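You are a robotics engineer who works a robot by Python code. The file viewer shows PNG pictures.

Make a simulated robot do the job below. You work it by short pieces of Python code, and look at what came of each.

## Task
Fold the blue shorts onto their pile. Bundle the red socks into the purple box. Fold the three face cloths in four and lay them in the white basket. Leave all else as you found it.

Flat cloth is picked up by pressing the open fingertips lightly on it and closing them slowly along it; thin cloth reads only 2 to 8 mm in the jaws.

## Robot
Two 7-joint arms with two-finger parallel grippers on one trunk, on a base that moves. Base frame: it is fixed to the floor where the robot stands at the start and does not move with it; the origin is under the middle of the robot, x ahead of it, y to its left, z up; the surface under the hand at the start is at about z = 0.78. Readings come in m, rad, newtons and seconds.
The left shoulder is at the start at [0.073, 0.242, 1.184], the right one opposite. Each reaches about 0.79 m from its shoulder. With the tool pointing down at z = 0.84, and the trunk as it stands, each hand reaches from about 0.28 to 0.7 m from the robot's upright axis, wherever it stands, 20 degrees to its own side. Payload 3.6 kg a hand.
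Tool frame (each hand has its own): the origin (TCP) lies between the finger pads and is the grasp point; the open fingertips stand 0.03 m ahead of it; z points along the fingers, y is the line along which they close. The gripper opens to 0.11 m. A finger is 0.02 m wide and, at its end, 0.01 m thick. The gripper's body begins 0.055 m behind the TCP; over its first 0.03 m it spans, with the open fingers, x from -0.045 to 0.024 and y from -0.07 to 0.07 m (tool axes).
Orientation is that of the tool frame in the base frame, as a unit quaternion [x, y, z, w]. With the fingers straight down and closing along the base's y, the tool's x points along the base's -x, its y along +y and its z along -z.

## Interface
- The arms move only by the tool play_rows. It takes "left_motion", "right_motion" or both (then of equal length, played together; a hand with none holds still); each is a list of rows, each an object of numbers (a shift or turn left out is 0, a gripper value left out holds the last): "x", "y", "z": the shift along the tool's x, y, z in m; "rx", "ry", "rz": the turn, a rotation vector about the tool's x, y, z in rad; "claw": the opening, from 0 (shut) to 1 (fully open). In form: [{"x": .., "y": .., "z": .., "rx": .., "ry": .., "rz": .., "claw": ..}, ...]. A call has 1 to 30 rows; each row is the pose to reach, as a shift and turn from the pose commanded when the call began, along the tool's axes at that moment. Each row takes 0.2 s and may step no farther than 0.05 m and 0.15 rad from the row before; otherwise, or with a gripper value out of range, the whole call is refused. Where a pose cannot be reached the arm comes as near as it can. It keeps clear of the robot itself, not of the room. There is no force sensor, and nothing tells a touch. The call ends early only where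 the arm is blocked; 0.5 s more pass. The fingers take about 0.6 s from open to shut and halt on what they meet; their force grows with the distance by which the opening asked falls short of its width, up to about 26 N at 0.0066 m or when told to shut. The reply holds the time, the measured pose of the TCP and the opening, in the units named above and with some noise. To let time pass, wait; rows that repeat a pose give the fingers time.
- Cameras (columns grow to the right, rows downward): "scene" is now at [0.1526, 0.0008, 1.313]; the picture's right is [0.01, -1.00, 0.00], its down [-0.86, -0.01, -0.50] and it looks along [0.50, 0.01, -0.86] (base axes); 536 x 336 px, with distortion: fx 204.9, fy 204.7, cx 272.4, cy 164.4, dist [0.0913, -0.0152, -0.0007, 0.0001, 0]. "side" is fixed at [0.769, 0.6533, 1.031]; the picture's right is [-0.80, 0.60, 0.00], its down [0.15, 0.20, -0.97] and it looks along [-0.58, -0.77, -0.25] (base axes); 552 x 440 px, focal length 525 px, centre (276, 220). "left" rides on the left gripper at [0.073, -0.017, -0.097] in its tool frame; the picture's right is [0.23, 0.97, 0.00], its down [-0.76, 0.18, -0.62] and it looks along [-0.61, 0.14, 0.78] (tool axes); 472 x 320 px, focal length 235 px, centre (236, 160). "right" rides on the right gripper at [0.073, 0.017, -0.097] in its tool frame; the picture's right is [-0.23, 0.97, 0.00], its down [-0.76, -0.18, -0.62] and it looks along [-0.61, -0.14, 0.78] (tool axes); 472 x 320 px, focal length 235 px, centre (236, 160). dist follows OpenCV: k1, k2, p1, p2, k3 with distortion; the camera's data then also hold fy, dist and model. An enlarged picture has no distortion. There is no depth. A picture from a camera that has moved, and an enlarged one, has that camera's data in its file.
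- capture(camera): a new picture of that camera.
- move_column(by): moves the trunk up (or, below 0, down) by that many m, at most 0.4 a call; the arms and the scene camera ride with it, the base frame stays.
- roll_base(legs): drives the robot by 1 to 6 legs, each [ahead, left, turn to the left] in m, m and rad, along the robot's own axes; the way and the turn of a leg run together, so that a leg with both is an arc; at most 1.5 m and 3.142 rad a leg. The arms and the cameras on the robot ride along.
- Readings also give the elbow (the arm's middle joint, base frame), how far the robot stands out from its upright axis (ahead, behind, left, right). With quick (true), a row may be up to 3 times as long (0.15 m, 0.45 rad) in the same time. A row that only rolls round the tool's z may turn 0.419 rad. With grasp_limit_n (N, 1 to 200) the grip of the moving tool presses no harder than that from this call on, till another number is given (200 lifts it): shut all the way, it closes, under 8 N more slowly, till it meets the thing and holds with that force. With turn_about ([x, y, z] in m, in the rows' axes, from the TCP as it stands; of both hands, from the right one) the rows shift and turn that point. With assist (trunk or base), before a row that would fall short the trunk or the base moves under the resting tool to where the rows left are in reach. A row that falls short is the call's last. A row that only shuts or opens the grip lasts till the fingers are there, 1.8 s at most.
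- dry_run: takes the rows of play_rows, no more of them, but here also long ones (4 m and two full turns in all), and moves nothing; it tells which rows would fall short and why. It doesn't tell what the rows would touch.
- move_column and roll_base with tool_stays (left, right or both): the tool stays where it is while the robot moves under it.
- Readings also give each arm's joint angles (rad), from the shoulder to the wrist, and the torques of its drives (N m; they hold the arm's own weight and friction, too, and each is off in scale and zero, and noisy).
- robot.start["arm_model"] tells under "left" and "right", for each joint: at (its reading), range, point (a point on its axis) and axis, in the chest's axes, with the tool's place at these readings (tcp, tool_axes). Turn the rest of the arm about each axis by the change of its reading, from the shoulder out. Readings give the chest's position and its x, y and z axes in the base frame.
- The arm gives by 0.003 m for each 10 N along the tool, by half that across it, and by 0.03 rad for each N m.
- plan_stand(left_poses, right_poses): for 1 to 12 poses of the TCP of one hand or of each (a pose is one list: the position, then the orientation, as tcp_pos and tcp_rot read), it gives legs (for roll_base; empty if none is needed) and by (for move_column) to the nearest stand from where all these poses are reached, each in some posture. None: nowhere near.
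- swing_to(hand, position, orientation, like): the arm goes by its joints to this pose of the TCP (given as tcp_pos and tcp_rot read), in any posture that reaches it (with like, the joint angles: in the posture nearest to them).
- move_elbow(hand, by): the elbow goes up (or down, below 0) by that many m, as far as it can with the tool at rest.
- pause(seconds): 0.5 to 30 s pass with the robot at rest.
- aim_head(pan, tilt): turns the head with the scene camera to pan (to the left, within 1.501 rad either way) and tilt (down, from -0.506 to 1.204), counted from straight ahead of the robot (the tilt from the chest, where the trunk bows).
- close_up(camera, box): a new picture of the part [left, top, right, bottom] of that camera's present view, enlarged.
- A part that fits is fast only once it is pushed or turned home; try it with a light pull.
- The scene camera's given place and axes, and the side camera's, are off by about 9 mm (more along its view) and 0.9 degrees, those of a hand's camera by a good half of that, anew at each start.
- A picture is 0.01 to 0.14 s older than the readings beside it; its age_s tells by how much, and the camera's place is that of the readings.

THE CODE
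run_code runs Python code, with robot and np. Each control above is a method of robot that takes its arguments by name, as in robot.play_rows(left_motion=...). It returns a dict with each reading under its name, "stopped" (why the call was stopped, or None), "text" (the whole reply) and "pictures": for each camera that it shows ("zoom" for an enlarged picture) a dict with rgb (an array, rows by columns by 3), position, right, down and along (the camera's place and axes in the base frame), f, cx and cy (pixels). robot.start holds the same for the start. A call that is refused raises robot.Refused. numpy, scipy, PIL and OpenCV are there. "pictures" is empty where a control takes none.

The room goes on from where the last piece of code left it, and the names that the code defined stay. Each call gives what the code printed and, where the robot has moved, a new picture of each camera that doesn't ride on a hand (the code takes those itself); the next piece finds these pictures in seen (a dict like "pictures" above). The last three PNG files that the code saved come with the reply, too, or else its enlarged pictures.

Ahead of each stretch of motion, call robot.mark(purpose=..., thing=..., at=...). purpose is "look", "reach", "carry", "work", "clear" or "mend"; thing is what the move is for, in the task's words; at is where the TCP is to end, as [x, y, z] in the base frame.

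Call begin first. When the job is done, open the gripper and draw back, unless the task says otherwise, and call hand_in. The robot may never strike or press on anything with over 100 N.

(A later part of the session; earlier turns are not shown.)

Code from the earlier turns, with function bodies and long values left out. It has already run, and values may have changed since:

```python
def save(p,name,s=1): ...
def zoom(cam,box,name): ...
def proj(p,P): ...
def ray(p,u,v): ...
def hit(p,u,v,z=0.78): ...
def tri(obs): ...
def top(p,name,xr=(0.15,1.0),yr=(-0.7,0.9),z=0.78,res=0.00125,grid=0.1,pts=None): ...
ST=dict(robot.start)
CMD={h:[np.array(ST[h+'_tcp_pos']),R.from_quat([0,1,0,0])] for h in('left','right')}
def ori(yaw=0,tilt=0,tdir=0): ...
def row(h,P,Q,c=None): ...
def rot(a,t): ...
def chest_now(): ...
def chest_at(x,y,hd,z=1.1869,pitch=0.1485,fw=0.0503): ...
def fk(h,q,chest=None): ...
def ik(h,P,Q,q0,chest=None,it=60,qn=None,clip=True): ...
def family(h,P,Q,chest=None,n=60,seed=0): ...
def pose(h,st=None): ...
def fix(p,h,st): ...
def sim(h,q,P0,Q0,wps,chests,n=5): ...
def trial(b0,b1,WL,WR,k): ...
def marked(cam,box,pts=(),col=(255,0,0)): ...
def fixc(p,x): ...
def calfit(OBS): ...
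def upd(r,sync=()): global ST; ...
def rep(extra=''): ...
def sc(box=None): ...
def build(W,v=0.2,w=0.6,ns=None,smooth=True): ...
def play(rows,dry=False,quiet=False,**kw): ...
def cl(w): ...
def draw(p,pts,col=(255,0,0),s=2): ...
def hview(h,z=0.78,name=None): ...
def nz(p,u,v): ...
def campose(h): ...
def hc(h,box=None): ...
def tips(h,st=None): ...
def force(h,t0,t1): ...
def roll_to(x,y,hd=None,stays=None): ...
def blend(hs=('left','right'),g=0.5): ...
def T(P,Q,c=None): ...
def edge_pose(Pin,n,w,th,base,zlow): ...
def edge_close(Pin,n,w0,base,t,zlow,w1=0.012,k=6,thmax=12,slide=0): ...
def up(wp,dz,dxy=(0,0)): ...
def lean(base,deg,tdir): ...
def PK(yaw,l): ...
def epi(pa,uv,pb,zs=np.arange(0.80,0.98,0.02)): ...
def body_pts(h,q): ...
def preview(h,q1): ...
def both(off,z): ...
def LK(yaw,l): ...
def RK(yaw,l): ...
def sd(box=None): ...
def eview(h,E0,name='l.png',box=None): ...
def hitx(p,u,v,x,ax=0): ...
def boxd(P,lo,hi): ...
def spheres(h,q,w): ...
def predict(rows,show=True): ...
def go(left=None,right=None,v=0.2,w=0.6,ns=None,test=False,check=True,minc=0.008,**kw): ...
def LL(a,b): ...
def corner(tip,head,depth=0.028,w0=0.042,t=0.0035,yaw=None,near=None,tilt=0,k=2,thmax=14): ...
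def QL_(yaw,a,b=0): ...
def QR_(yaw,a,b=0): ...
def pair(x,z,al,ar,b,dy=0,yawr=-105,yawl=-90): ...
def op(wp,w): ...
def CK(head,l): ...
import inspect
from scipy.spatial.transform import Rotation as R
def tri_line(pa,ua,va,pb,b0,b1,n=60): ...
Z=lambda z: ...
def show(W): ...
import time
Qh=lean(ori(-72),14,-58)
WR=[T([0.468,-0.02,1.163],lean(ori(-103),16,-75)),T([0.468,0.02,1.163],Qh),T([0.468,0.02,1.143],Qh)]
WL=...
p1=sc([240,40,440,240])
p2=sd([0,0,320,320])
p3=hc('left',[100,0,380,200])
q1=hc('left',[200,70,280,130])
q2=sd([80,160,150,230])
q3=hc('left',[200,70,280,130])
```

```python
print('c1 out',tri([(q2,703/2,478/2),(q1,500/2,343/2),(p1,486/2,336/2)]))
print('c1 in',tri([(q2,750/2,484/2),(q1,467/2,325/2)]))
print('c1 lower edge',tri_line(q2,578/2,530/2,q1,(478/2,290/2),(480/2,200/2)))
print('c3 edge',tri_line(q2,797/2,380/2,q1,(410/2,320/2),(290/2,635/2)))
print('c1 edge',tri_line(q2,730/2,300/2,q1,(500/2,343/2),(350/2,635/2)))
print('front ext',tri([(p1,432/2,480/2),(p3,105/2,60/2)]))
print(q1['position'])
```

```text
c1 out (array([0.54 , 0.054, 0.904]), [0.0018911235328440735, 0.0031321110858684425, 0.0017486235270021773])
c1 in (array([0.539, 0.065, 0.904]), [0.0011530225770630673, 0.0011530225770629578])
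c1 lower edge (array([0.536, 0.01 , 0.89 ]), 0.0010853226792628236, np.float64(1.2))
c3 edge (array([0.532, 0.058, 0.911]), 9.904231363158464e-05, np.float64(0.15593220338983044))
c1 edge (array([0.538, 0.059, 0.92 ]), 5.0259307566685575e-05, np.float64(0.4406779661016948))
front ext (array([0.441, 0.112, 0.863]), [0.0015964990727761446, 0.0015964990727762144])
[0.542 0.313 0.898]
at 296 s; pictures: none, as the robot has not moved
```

```python
r1=hc('right',[100,0,380,200]); save(r1,'a.png',2)
l1=hc('left',[100,60,340,240]); save(l1,'b.png',2)
s1=sd([60,0,240,220]); save(s1,'c.png',2)
```

```text
at 296 s; pictures: a.png, b.png, c.png
```

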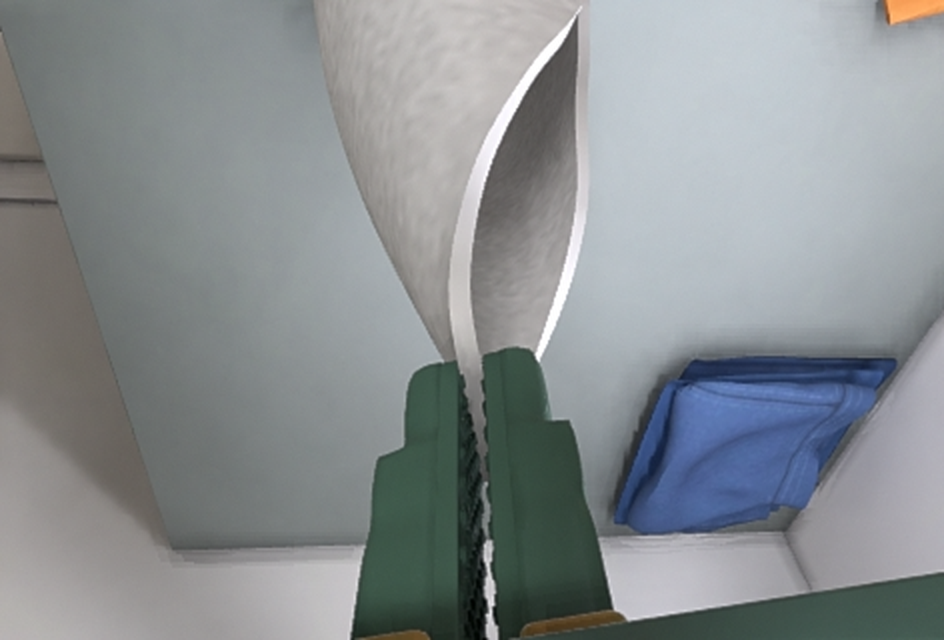

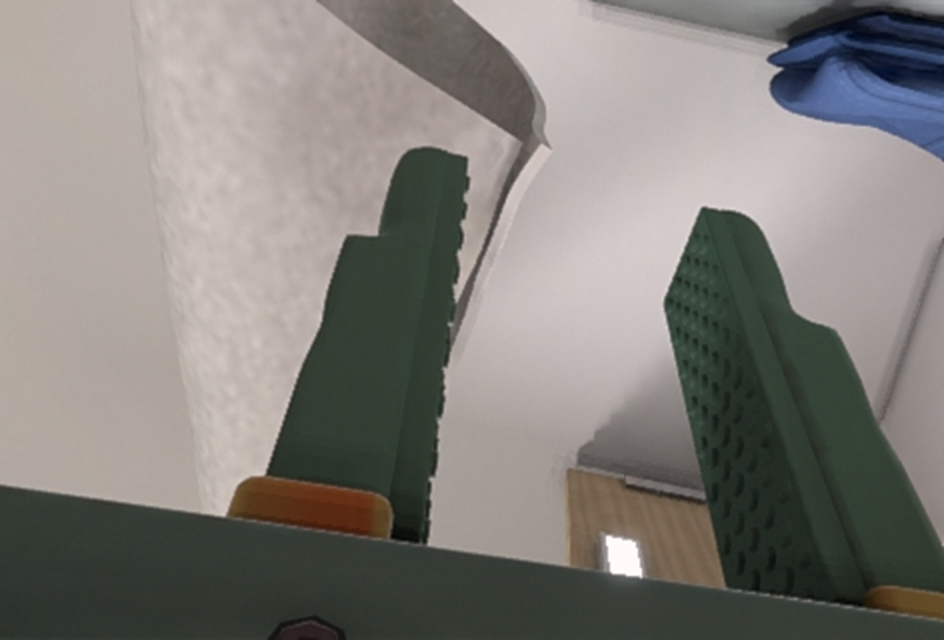

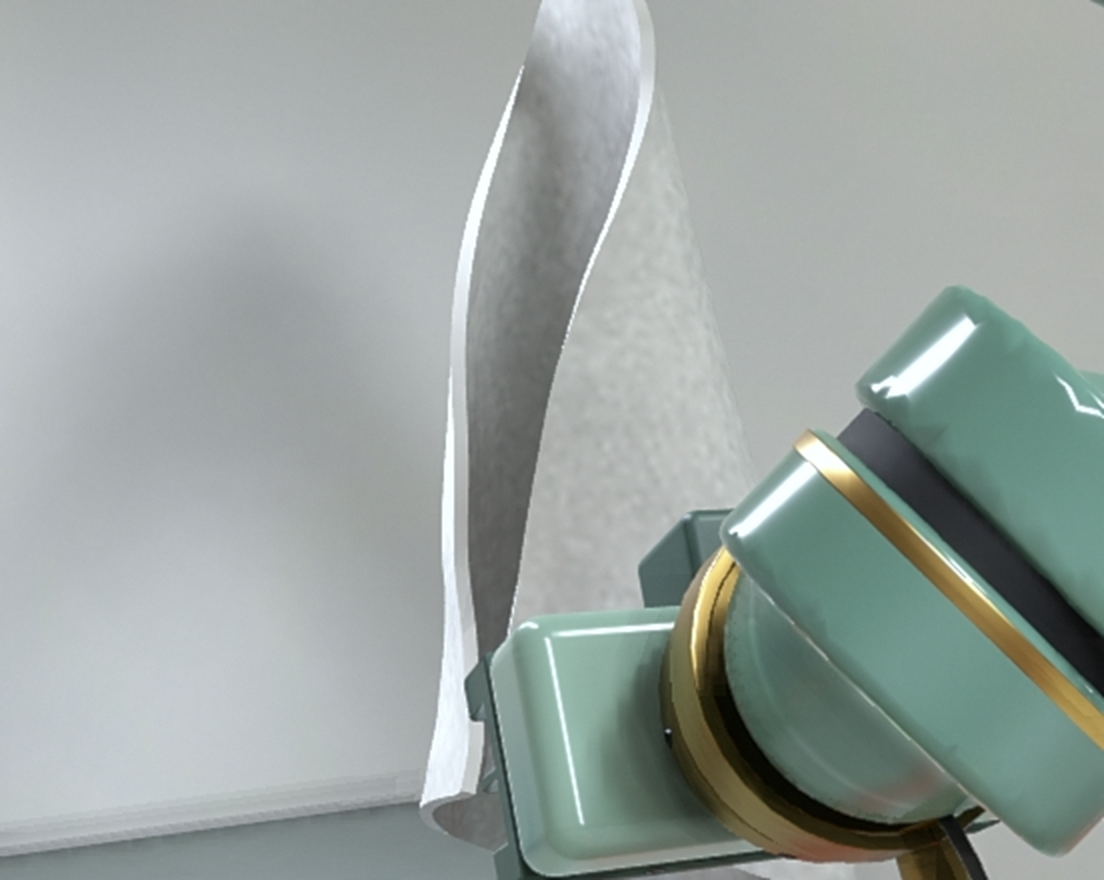

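```python
def tri_poly(pa,ua,va,pb,poly,sc_=2):
    best=None
    for a,b in zip(poly[:-1],poly[1:]):
        for s in np.linspace(0,1,25):
            u=(a[0]+s*(b[0]-a[0]))/sc_; v=(a[1]+s*(b[1]-a[1]))/sc_
            P,e=tri([(pa,ua/sc_,va/sc_),(pb,u,v)])
            if best is None or e[0]<best[1]: best=(P,e[0],(u*sc_,v*sc_))
    return best
E1r=[(540,355),(565,280),(579,220),(583,160),(582,80),(584,10),(586,-20)]
E3r=[(468,355),(460,290),(465,220),(480,165),(510,105),(545,55),(580,10)]
for uv in [(478,200),(460,300),(458,400),(461,500),(464,600),(473,700),(470,790)]:
    print('e1',uv,tri_poly(s1,*uv,r1,E1r))
for uv in [(645,80),(618,200),(580,300),(549,400),(529,500),(516,600)]:
    print('e3',uv,tri_poly(s1,*uv,r1,E3r))
print('c3',tri([(r1,580/2,8/2),(l1,522/2,142/2)]))
```

```text
e1 (478, 200) (array([0.503, 0.008, 1.075]), 4.721909220820251e-05, (np.float64(568.5), np.float64(265.0)))
e1 (460, 300) (array([0.512, 0.011, 1.045]), 7.36881868554366e-05, (np.float64(580.3333333333334), np.float64(200.0)))
e1 (458, 400) (array([0.518, 0.018, 1.016]), 4.4875825683090645e-05, (np.float64(582.6666666666666), np.float64(133.33333333333334)))
e1 (461, 500) (array([0.522, 0.027, 0.986]), 5.625691094457559e-06, (np.float64(582.3333333333334), np.float64(68.33333333333333)))
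e1 (464, 600) (array([0.527, 0.036, 0.957]), 3.0966038943815107e-05, (np.float64(584.25), np.float64(6.25)))
e1 (473, 700) (array([0.531, 0.038, 0.928]), 0.00352758499635583, (np.float64(586.0), np.float64(-20.0)))
e1 (470, 790) (array([0.535, 0.033, 0.901]), 0.007099377393408679, (np.float64(586.0), np.float64(-20.0)))
e3 (645, 80) (array([0.473, 0.063, 1.107]), 0.00037792878349311146, (np.float64(510.0), np.float64(105.0)))
e3 (618, 200) (array([0.479, 0.05 , 1.074]), 0.0017069107534801343, (np.float64(510.0), np.float64(105.0)))
e3 (580, 300) (array([0.486, 0.038, 1.045]), 0.0007054663376743221, (np.float64(510.0), np.float64(105.0)))
e3 (549, 400) (array([0.492, 0.026, 1.016]), 0.0006575422731343422, (np.float64(510.0), np.float64(105.0)))
e3 (529, 500) (array([0.498, 0.014, 0.985]), 0.0022019561435490612, (np.float64(510.0), np.float64(105.0)))
e3 (516, 600) (array([0.502, 0.003, 0.954]), 0.004851650813411509, (np.float64(510.0), np.float64(105.0)))
c3 (array([0.535, 0.022, 0.908]), [0.004413602109976275, 0.004413602109976513])
at 296 s; pictures: none, as the robot has not moved
```

```python
robot.mark(purpose="mend",thing="white face cloth",at=[0.54,0.06,0.915])
def HQ(head,l,cam='down'):
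    # fingers point toward heading head, l deg from vertical, closing horizontally
    return lean(ori(head if cam=='down' else head+180),l,head)
Qa=HQ(-111,76); d=np.array([np.cos(np.radians(-111)),np.sin(np.radians(-111)),0])
e1=np.array([0.520,0.0225,1.0])
go(left=[T([0.552,0.125,0.97],HQ(-105,73),cl(0.026)),T(e1-0.05*d+Z(0.008),Qa,cl(0.02))],v=0.12)
l1=hc('left',[120,20,360,180]); save(l1,'b.png',2)
r1=hc('right',[100,0,380,200]); save(r1,'a.png',2)
p1=sc([240,40,440,240]); save(p1,'c.png',2)
```

```text
clear {}
dry 7 rows: every row is in reach
l tcp [0.5489, 0.0963, 1.0153] err mm [ 0.5 -0.1  0. ] rot [ 0.003 -0.001 -0.003] w 0.0201 elb [0.428 0.48  0.994]
   q [ 1.    0.19 -0.8   1.39  2.25 -1.38 -0.7 ] tq [17.39, -2.21, 5.68, 4.54, 0.73, 0.54, -0.12]
r tcp [0.4628, 0.0272, 1.1733] err mm [-1.4  1.   1.2] rot [0.002 0.001 0.001] w 0.0035 elb [ 0.335 -0.199  1.296]
   q [ 2.13  0.62 -1.46  1.98  2.78 -2.45 -2.84] tq [13.19, 0.09, 6.39, -2.17, -0.15, -0.27, -0.2]
t 297.4 base [0.0693, 0.2426, -0.136] chest [0.1242, 0.2357, 1.1858] stopped None
at 298 s; pictures: scene, side, b.png, a.png, c.png
```

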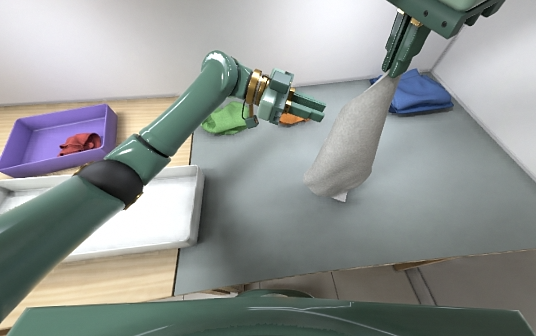

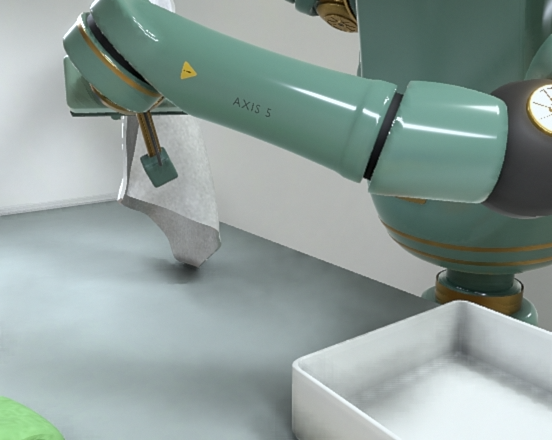

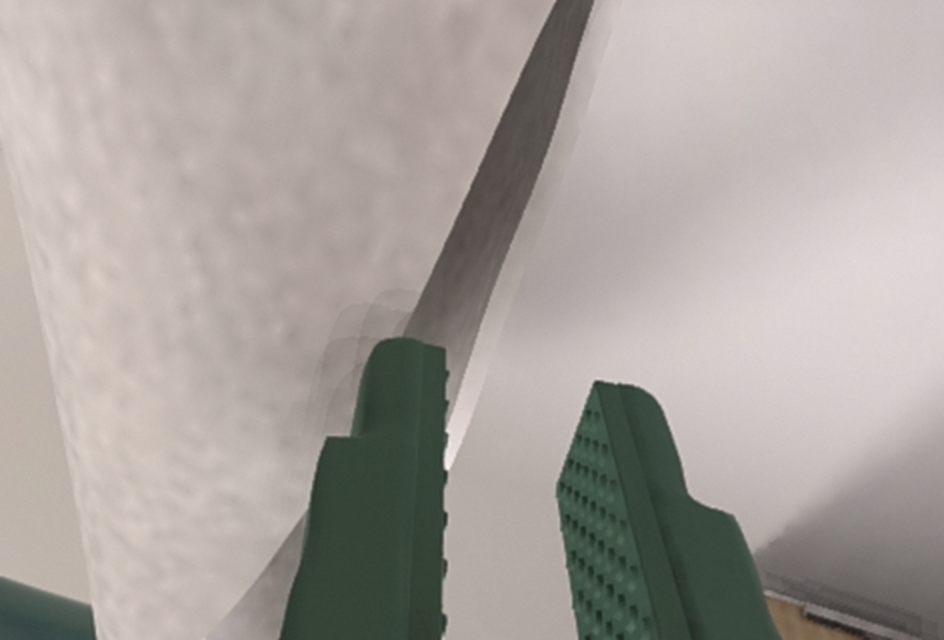

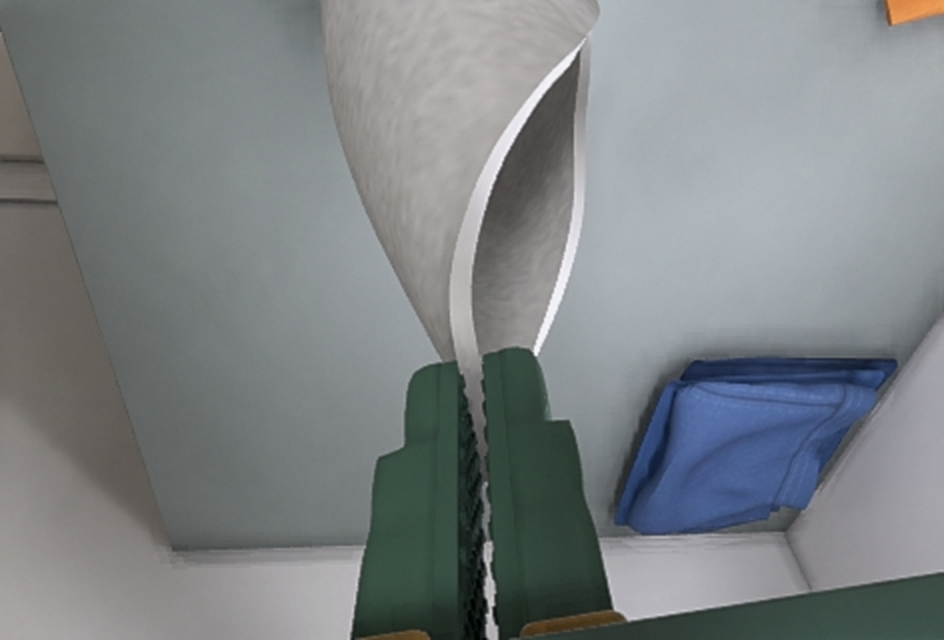

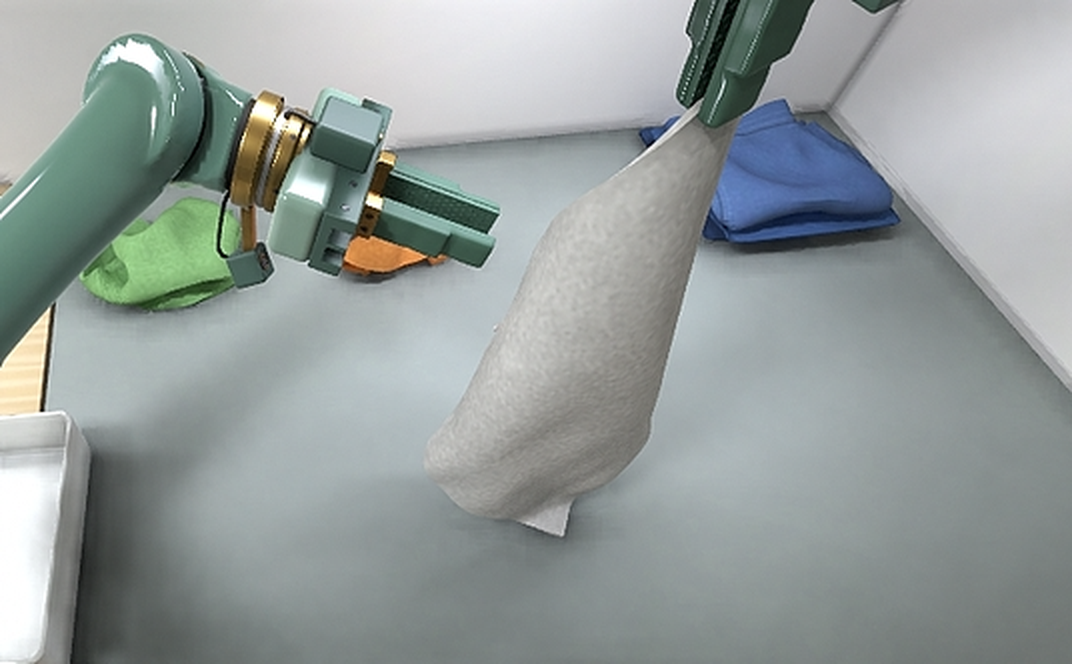

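```python
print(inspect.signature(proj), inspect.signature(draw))
for uv in [(505,290),(545,170),(590,40),(460,420)]:
    print('e1',uv,tri_poly(l1,*uv,r1,[(540,355),(562,290),(577,220),(580,160),(582,80),(585,40)]))
for uv in [(410,325),(470,190),(520,80),(556,5)]:
    print('e3',uv,tri_poly(l1,*uv,r1,[(468,355),(460,290),(466,230),(482,180),(510,125),(545,80),(582,45)]))
for P in [(0.518,0.018,1.016),(0.522,0.027,0.986),(0.527,0.036,0.957)]:
    print(np.array(proj(l1,np.array(P)))*2)
```

```text
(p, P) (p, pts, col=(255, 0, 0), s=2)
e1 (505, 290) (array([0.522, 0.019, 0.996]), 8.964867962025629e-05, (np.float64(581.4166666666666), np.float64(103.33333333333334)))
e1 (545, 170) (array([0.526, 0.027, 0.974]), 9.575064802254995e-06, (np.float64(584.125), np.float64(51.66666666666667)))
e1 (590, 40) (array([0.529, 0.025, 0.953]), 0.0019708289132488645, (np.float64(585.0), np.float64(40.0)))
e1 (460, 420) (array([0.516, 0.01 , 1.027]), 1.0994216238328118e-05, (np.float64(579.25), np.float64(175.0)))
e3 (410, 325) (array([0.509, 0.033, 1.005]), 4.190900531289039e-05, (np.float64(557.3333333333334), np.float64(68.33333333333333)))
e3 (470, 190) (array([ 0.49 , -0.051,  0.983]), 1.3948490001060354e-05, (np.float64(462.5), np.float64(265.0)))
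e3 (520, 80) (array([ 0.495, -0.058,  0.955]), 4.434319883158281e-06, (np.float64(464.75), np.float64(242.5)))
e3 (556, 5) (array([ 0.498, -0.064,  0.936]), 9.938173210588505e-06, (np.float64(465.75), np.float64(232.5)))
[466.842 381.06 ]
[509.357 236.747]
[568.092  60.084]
at 298 s; pictures: none, as the robot has not moved
```

```python
def hv(a): return np.array([np.cos(np.radians(a)),np.sin(np.radians(a)),0])
Qa=HQ(-117,76); d=hv(-117); n=hv(-27)
e1=np.array([0.517,0.013,1.02])+0.002*n
W=[T(e1-0.035*d+Z(0.006),Qa,cl(0.016)),T(e1+0.022*d-Z(0.005),Qa),
   T(np.array([0.526,0.027,0.970])+0.025*hv(-112),HQ(-112,76)),T(np.array([0.533,0.038,0.930])+0.027*hv(-106),HQ(-106,77))]
go(left=W,v=0.06)
time.sleep(1)
l1=hc('left',[120,20,360,180]); save(l1,'b.png',2)
s1=sd([40,100,240,260]); save(s1,'a.png',2)
p1=sc([260,90,400,210]); save(p1,'c.png',2)
```

```text
clear {}
dry 16 rows: every row is in reach
l tcp [0.5324, 0.0429, 0.9388] err mm [-1.2  2.8  2.1] rot [ 0.003 -0.003  0.002] w 0.0166 elb [0.389 0.435 0.958]
   q [ 0.86  0.04 -0.82  1.26  2.05 -1.2  -0.89] tq [16.13, -3.43, 5.31, 5.89, 0.59, 0.49, -0.13]
r tcp [0.4629, 0.0271, 1.1732] err mm [-1.3  0.9  1.1] rot [0.002 0.001 0.001] w 0.0035 elb [ 0.335 -0.199  1.296]
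   q [ 2.13  0.62 -1.46  1.98  2.78 -2.45 -2.84] tq [14.02, -0.66, 5.75, -2.33, -0.12, -0.19, -0.15]
t 301.6 base [0.0693, 0.2426, -0.136] chest [0.1243, 0.2357, 1.1858] stopped None
at 302 s; pictures: scene, side, b.png, a.png, c.png
```

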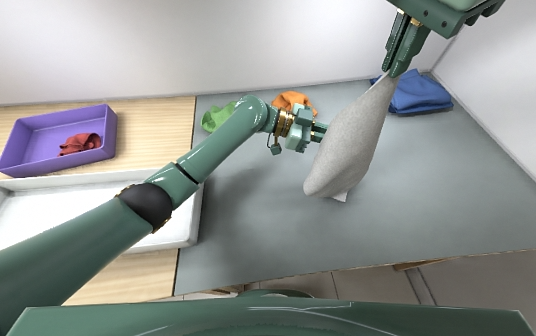

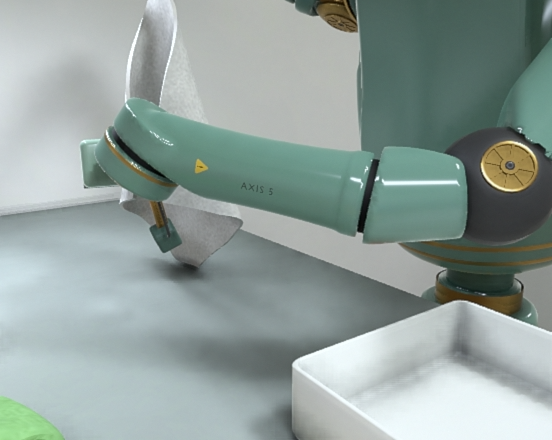

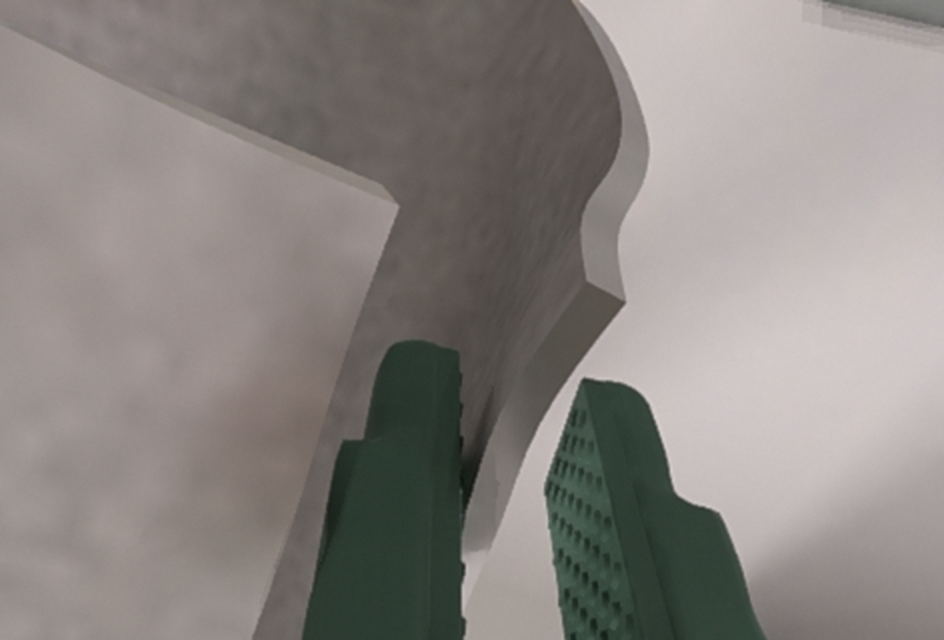

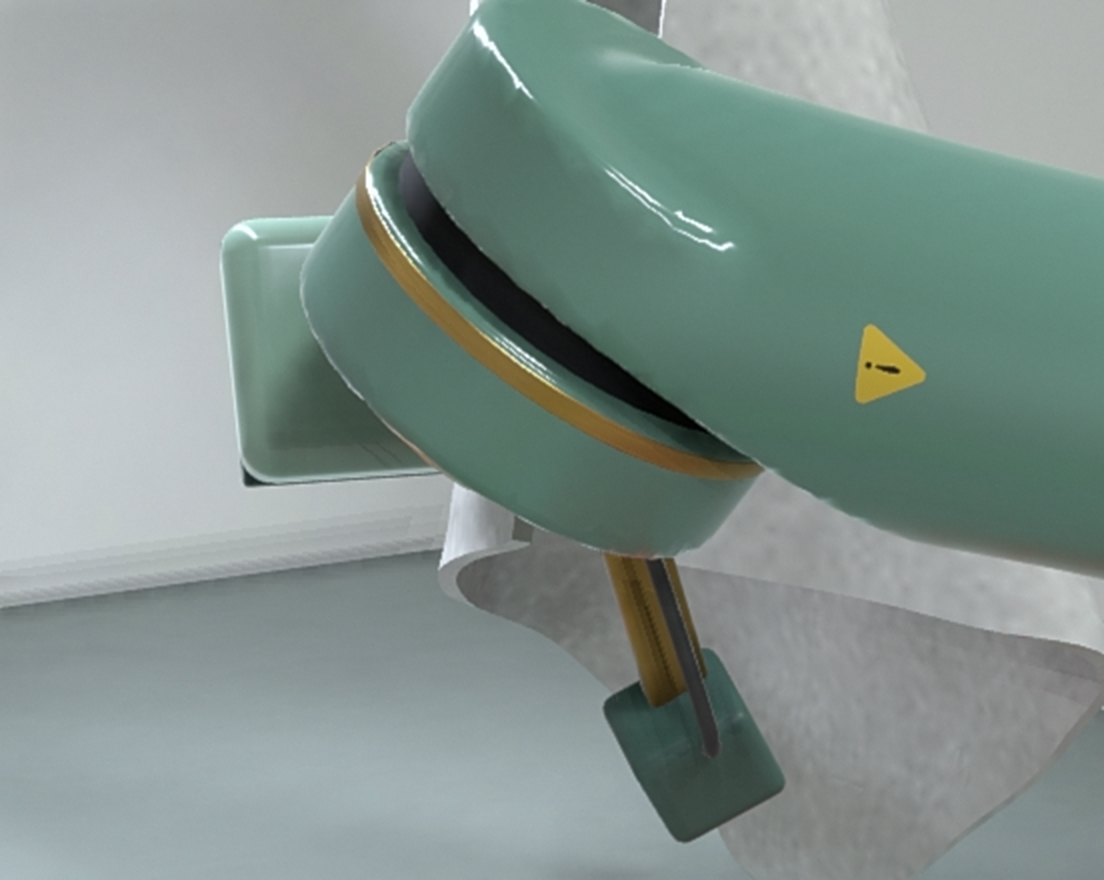

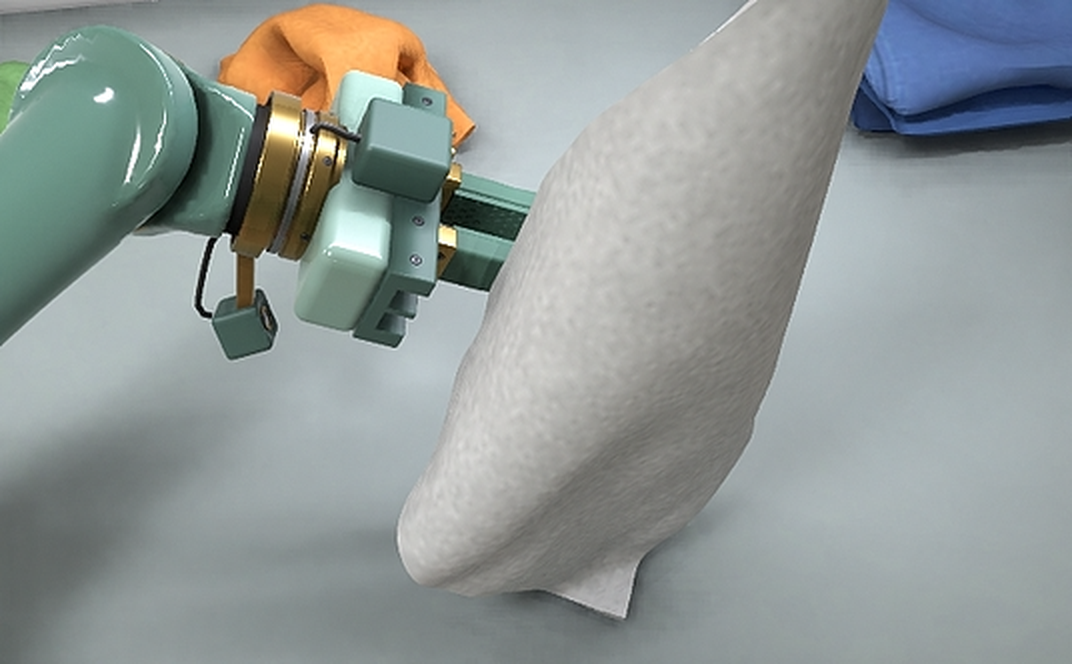

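```python
Pl,Ql=np.array(ST['left']['tcp_pos']) if 'left' in ST and isinstance(ST['left'],dict) else None, None
print(type(ST), list(ST.keys())[:30])
c1=tri([(l1,588/2,282/2),(s1,529/2,545/2)]); print(c1)
print(tri([(l1,625/2,302/2),(s1,508/2,541/2)]))
Pc_,Qc_=CMD['left']
def ray(p,u,v):
    d=np.array(p['along'])+np.array(p['right'])*(u-p['cx'])/p['f']+np.array(p['down'])*(v-p['cy'])/p['f']
    return np.array(p['position']),d/np.linalg.norm(d)
for uv in [(588,282),(530,370),(495,450),(470,530)]:
    o,d=ray(l1,uv[0]/2,uv[1]/2)
    o=Qc_.inv().apply(o-Pc_); d=Qc_.inv().apply(d)
    print(uv,[np.round(o+d*t,3) for t in (0.10,0.12,0.14,0.16)])
print('c1 in tool',Qc_.inv().apply(c1[0]-Pc_))
```

```text
<class 'dict'> ['stopped', 'text', 'time', 'left_tcp_pos', 'left_tcp_rot', 'left_gripper_width', 'left_joint angles', 'left_joint torques', 'left_elbow', 'right_tcp_pos', 'right_tcp_rot', 'right_gripper_width', 'right_joint angles', 'right_joint torques', 'right_elbow', 'trunk travel left (down, up)', 'robot x, y, heading', 'stands out', 'chest position', 'chest axes', 'head pan, tilt', 'pictures', 'arm_model', "left joints allow a turn about the tool's z of", "right joints allow a turn about the tool's z of", 'stopped in leg 1', 'stopped in row 9 (left hand)']
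(array([0.535, 0.067, 0.902]), [0.0008737262263100514, 0.0008737262263101876])
(array([0.538, 0.065, 0.903]), [0.0006807429299497699, 0.0006807429299498507])
(588, 282) [array([ 0.033, -0.001,  0.002]), array([0.027, 0.003, 0.02 ]), array([0.02 , 0.008, 0.039]), array([0.013, 0.012, 0.057])]
(530, 370) [array([ 0.024, -0.005, -0.001]), array([ 0.015, -0.001,  0.017]), array([0.007, 0.002, 0.034]), array([-0.002,  0.006,  0.052])]
(495, 450) [array([ 0.016, -0.007, -0.005]), array([ 0.006, -0.003,  0.012]), array([-0.004, -0.   ,  0.029]), array([-0.014,  0.003,  0.046])]
(470, 530) [array([ 0.008, -0.008, -0.01 ]), array([-0.003, -0.005,  0.006]), array([-0.015, -0.002,  0.022]), array([-0.027,  0.001,  0.038])]
c1 in tool [ 0.04  -0.006 -0.018]
at 302 s; pictures: none, as the robot has not moved
```

```python
Pn=Pc_+Qc_.apply([0.031,-0.003,-0.019])
go(left=[(Pn,Qc_,None),(None,None,0.0)],v=0.06)
l1=hc('left',[120,20,360,180]); save(l1,'b.png',2)
```

```text
clear {'basketN': (0.048, 'l', 'upper', 3), 'table': (0.047, 'l', 'cam', 4)}
dry 5 rows: every row is in reach
l tcp [0.5381, 0.0659, 0.9117] err mm [0.3 0.4 0.9] rot [0.001 0.002 0.002] w 0.0029 elb [0.384 0.45  0.947]
   q [ 0.81  0.08 -0.79  1.23  2.09 -1.25 -0.96] tq [16.34, -3.45, 4.86, 5.52, 0.71, 0.46, -0.09]
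r tcp [0.4629, 0.027, 1.1732] err mm [-1.3  0.8  1.1] rot [0.002 0.001 0.001] w 0.0035 elb [ 0.335 -0.199  1.296]
   q [ 2.13  0.62 -1.46  1.98  2.78 -2.45 -2.84] tq [13.74, -0.78, 6.08, -2.11, -0.09, -0.26, -0.17]
t 303.6 base [0.0693, 0.2426, -0.136] chest [0.1243, 0.2357, 1.1858] stopped None
at 304 s; pictures: scene, side, b.png
```

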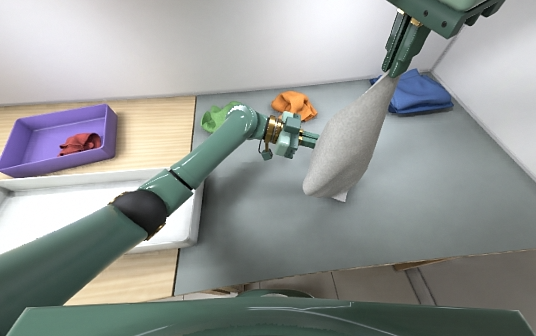

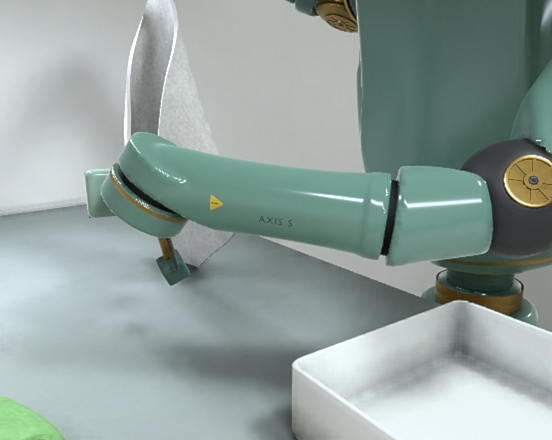

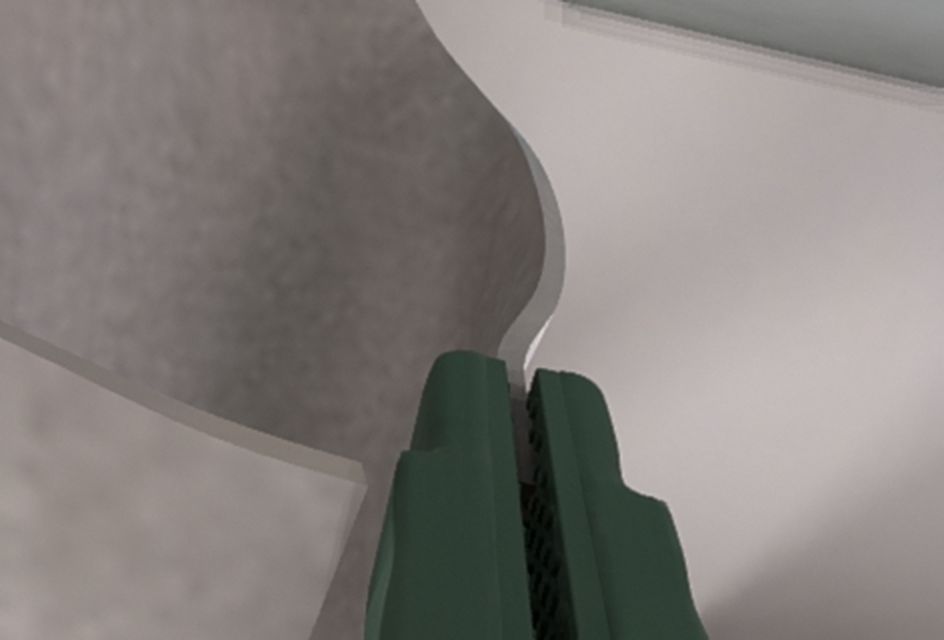

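```python
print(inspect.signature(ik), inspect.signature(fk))
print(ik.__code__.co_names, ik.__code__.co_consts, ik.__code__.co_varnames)
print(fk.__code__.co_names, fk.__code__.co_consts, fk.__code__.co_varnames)
am=robot.start['arm_model']['right']
for k in ('at','point','axis','tcp','tool_axes'): print(k,np.round(np.array(am[k]),3))
print(ST['trunk travel left (down, up)'], ST['stands out'])
```

```text
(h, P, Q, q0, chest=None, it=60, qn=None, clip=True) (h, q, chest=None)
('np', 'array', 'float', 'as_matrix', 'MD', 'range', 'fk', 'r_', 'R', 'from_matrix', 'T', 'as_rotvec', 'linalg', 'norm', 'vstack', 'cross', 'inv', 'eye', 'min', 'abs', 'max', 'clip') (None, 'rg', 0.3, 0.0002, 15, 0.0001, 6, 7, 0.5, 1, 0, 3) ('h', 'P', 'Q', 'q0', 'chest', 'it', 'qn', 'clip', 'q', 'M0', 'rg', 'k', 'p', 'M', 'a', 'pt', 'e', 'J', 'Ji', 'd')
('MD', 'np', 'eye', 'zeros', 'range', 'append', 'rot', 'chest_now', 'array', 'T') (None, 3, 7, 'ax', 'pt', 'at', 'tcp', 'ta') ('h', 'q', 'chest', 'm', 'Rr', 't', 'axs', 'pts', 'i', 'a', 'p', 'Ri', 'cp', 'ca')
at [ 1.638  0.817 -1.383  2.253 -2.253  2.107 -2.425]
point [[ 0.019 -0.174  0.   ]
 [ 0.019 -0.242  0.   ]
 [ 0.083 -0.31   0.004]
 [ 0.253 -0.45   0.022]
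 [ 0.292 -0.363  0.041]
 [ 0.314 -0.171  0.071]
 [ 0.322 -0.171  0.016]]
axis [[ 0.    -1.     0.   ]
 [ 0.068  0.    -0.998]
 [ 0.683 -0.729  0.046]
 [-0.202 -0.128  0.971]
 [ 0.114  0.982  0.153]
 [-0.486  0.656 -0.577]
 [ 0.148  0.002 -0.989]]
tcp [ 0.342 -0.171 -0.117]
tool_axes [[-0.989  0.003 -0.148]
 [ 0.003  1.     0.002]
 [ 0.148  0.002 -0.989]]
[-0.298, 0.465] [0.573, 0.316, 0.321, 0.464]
at 304 s; pictures: none, as the robot has not moved
```

```python
q0=np.array(ST['right_joint angles']); rg=np.array(robot.start['arm_model']['right']['range'])
o=fk('right',q0); print(len(o), np.round(o[0],3))
s=ik('right',CMD['right'][0],CMD['right'][1],q0); print(s)
def qpath(h,qa,qb,n=40):
    out=[];prev=None
    for s in np.linspace(0,1,n):
        o=fk(h,qa+(qb-qa)*s); qq=R.from_matrix(o[1]).as_quat()
        if prev is not None and qq@prev<0: qq=-qq
        prev=qq; out.append((o[0]+0.03*o[1][:,2],qq,o[1][:,2]))
    return out
def wantsign(Qa,yaw0,yaw1,l,hd_):
    prev=Qa
    for s in np.linspace(0,1,40):
        qq=lean(ori(yaw0+(yaw1-yaw0)*s),l*s+1e-6,hd_).as_quat()
        if qq@prev<0: qq=-qq
        prev=qq
    return prev
rng=np.random.default_rng(0)
Pt,Qt,_=T([0.46,0.02,1.07],lean(ori(90),40,90))
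sol=[]
for i in range(300):
    qs=rg[:,0]+(rg[:,1]-rg[:,0])*rng.random(7)
    r_=ik('right',Pt,Qt,qs,it=80)
    q,err=r_[0],r_[1]
    o=fk('right',q)
    if np.linalg.norm(o[0]-Pt)<0.002 and (R.from_matrix(o[1])*Qt.inv()).magnitude()<0.02:
        pa=qpath('right',q0,q); ws=wantsign(pa[0][1],-72,90,40,90)
        sol.append((q,pa[-1][1]@ws>0,max(np.linalg.norm(p[0]-np.array([0.46,0.02,1.1])) for p in pa)))
print(len(sol))
for q,ok,ex in sorted(sol,key=lambda a:(not a[1],a[2]))[:25]: print(np.round(q,2),ok,round(ex,3))
```

```text
4 [0.462 0.027 1.173]
(array([ 2.126,  0.623, -1.458,  1.979,  2.776, -2.456, -2.844]), np.float64(2.133111510717728e-05), array([ 0.334, -0.197,  1.293]))
174
[-0.34  2.51  0.25  2.01 -2.86 -0.97 -1.48] True 0.518
[-0.34  2.51  0.25  2.01 -2.86 -0.97 -1.48] True 0.518
[-0.34  2.51  0.25  2.01 -2.86 -0.97 -1.48] True 0.518
[-0.34  2.51  0.25  2.01 -2.86 -0.97 -1.48] True 0.518
[-0.34  2.51  0.25  2.01 -2.86 -0.97 -1.48] True 0.518
[-0.34  2.51  0.25  2.01 -2.86 -0.97 -1.48] True 0.518
[-0.34  2.51  0.25  2.01 -2.86 -0.97 -1.48] True 0.518
[-0.34  2.51  0.25  2.01 -2.86 -0.97 -1.48] True 0.518
[-0.34  2.51  0.25  2.01 -2.86 -0.97 -1.48] True 0.518
[-0.34  2.51  0.25  2.01 -2.86 -0.97 -1.48] True 0.518
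[-0.33  2.57  0.2   2.01 -2.77 -0.97 -1.56] True 0.523
[-0.33  2.57  0.2   2.01 -2.77 -0.97 -1.56] True 0.523
[-0.33  2.57  0.2   2.01 -2.77 -0.97 -1.56] True 0.523
[ 2.63 -0.4   2.55  2.01  0.59  1.88 -0.2 ] True 0.795
[ 2.63 -0.4   2.56  2.01  0.59  1.87 -0.19] True 0.795
[ 2.64 -0.4   2.56  2.01  0.59  1.87 -0.19] True 0.795
[ 2.64 -0.4   2.56  2.01  0.59  1.87 -0.19] True 0.795
[ 2.64 -0.4   2.56  2.01  0.59  1.86 -0.18] True 0.795
[ 2.64 -0.4   2.57  2.01  0.59  1.86 -0.18] True 0.795
[ 2.64 -0.4   2.57  2.01  0.59  1.86 -0.18] True 0.795
[ 2.64 -0.4   2.57  2.01  0.59  1.86 -0.18] True 0.795
[ 2.64 -0.4   2.57  2.01  0.59  1.86 -0.18] True 0.795
[ 2.64 -0.4   2.57  2.01  0.59  1.86 -0.18] True 0.795
[ 2.64 -0.4   2.57  2.01  0.59  1.86 -0.18] True 0.795
[ 2.64 -0.4   2.57  2.01  0.59  1.86 -0.18] True 0.795
at 304 s; pictures: none, as the robot has not moved
```

```python
Pr,Qr=CMD['right']
def spin_rows(P,Q,ang,n):
    s=np.linspace(0,1,n+1)[1:]; a=0.28
    vel=np.minimum(np.minimum(s/a,(1+1/n-s)/a),1); th=np.cumsum(vel); th=th/th[-1]*ang
    return [(P,Q*R.from_rotvec([0,0,t]),None) for t in th], np.diff(np.r_[0,th]).max()
rows,mx=spin_rows(Pr,Qr,5.72,22); print(mx)
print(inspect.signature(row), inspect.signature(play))
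rr=[row('right',*x) for x in rows]; print(rr[:2],rr[-1])
print(robot.dry_run(right_motion=rr)['text'][:600])
print(ST["right joints allow a turn about the tool's z of"])
cams=[P+Q.apply([0.073,0.017,-0.097]) for P,Q,_ in rows]; print(np.max([c[0] for c in cams]),[round(c[2],3) for c in cams if c[0]>0.52])
```

```text
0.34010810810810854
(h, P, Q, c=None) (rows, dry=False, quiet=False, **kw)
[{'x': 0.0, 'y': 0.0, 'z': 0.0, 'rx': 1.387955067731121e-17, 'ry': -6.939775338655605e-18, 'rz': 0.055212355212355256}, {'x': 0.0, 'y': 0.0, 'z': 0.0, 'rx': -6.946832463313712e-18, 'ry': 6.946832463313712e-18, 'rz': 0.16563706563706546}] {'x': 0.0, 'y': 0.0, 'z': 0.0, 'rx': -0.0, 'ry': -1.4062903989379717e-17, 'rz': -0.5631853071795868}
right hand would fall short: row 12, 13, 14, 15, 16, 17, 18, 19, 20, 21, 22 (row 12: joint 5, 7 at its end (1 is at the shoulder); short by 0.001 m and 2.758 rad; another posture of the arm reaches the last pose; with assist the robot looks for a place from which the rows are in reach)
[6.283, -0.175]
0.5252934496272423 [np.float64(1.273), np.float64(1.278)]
at 304 s; pictures: scene, side
```

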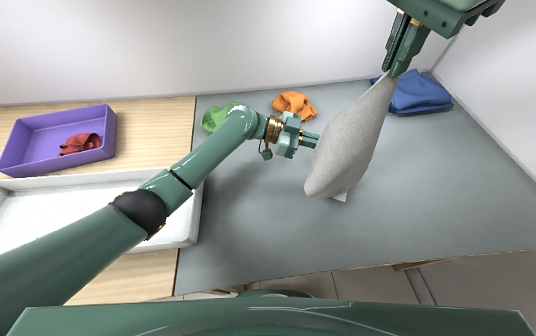

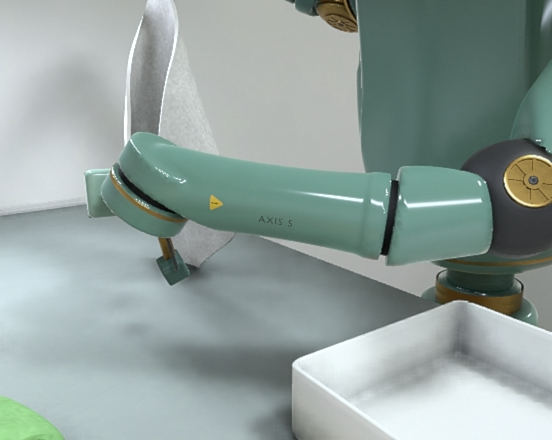

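```python
def spin(h,ang,n,dz=0.0,dry=False):
    P,Q=CMD[h]
    s=np.linspace(0,1,n+1)[1:]; a=0.28
    vel=np.minimum(np.minimum(s/a,(1+1/n-s)/a),1); th=np.cumsum(vel); th=th/th[-1]*ang
    rr=[{'rz':float(t)} for t in th]
    if dry: print(robot.dry_run(**{h+'_motion':rr})['text'][:500]); return
    r=robot.play_rows(**{h+'_motion':rr}); upd(r)
    CMD[h][1]=Q*R.from_rotvec([0,0,ang]); rep()
for a in (5.72,5.9,6.1): spin('right',a,22,dry=True)
```

```text
every row is in reach
every row is in reach
every row is in reach
at 304 s; pictures: scene, side
```

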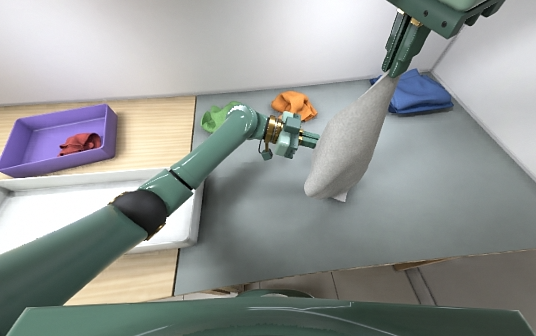

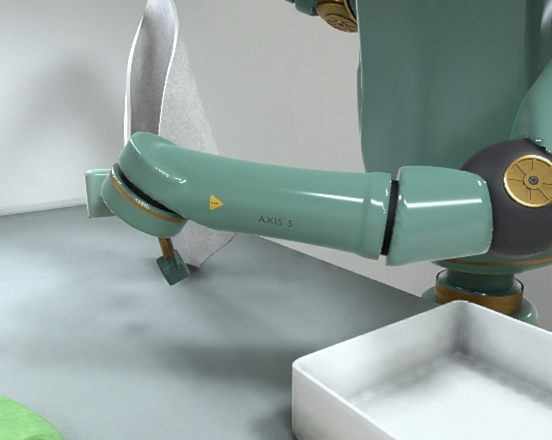

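```python
robot.mark(purpose="mend",thing="white face cloth",at=[0.52,0.17,1.02])
Pl,Ql=CMD['left']; Pr,Qr=CMD['right']
go(left=[(Pl,Ql,cl(0.02)),(Pl-0.05*Ql.apply([0,0,1])+Z(0.01),Ql,None),T([0.52,0.14,1.015],HQ(-95,76),cl(0.018))],
   right=[(Pr,Qr,None),(Pr,Qr,None),(Pr+Z(0.022),Qr,None)],v=0.15)
spin('right',5.9,24)
time.sleep(1.0)
p1=sc([240,40,440,240]); save(p1,'a.png',2)
s1=sd([40,0,300,300]); save(s1,'b.png',2)
l1=hc('left',[60,0,400,220]); save(l1,'c.png',2)
```

```text
clear {'basketN': (0.048, 'l', 'upper', 0), 'table': (0.047, 'l', 'cam', 0)}
dry 7 rows: every row is in reach
l tcp [0.5216, 0.1734, 1.0234] err mm [-0.9  4.4  1.1] rot [-0.     0.001  0.006] w 0.0188 elb [0.38  0.58  0.969]
   q [ 0.8   0.5  -0.74  1.91  1.94 -1.05 -0.46] tq [13.84, 0.47, 6.31, 3.91, 0.41, 0.57, -0.11]
r tcp [0.4612, 0.0256, 1.1953] err mm [-3.  -0.6  1.2] rot [0.002 0.001 0.001] w 0.0035 elb [ 0.329 -0.196  1.31 ]
   q [ 2.2   0.62 -1.47  1.94  2.85 -2.48 -2.85] tq [13.12, -1.04, 6.07, -2.25, -0.22, -0.28, -0.15]
t 306.4 base [0.0693, 0.2426, -0.136] chest [0.1241, 0.2359, 1.1858] stopped None 
l tcp [0.5216, 0.173, 1.0235] err mm [-0.9  4.   1.2] rot [-0.002  0.     0.003] w 0.0188 elb [0.38  0.575 0.97 ]
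   q [ 0.8   0.5  -0.74  1.91  1.94 -1.05 -0.46] tq [14.68, 1.39, 6.1, 4.23, 0.4, 0.65, -0.1]
r tcp [0.4613, 0.0254, 1.1929] err mm [-2.9 -0.8 -1.2] rot [-0.003 -0.003 -0.001] w 0.0035 elb [ 0.266 -0.165  1.401]
   q [ 2.66  0.54 -2.04  1.94  2.7  -1.85  2.49] tq [12.03, -1.07, 4.61, -4.31, -0.08, -0.27, -0.19]
t 311.9 base [0.0693, 0.2426, -0.136] chest [0.1246, 0.2358, 1.1853] stopped None
at 313 s; pictures: scene, side, a.png, b.png, c.png
```

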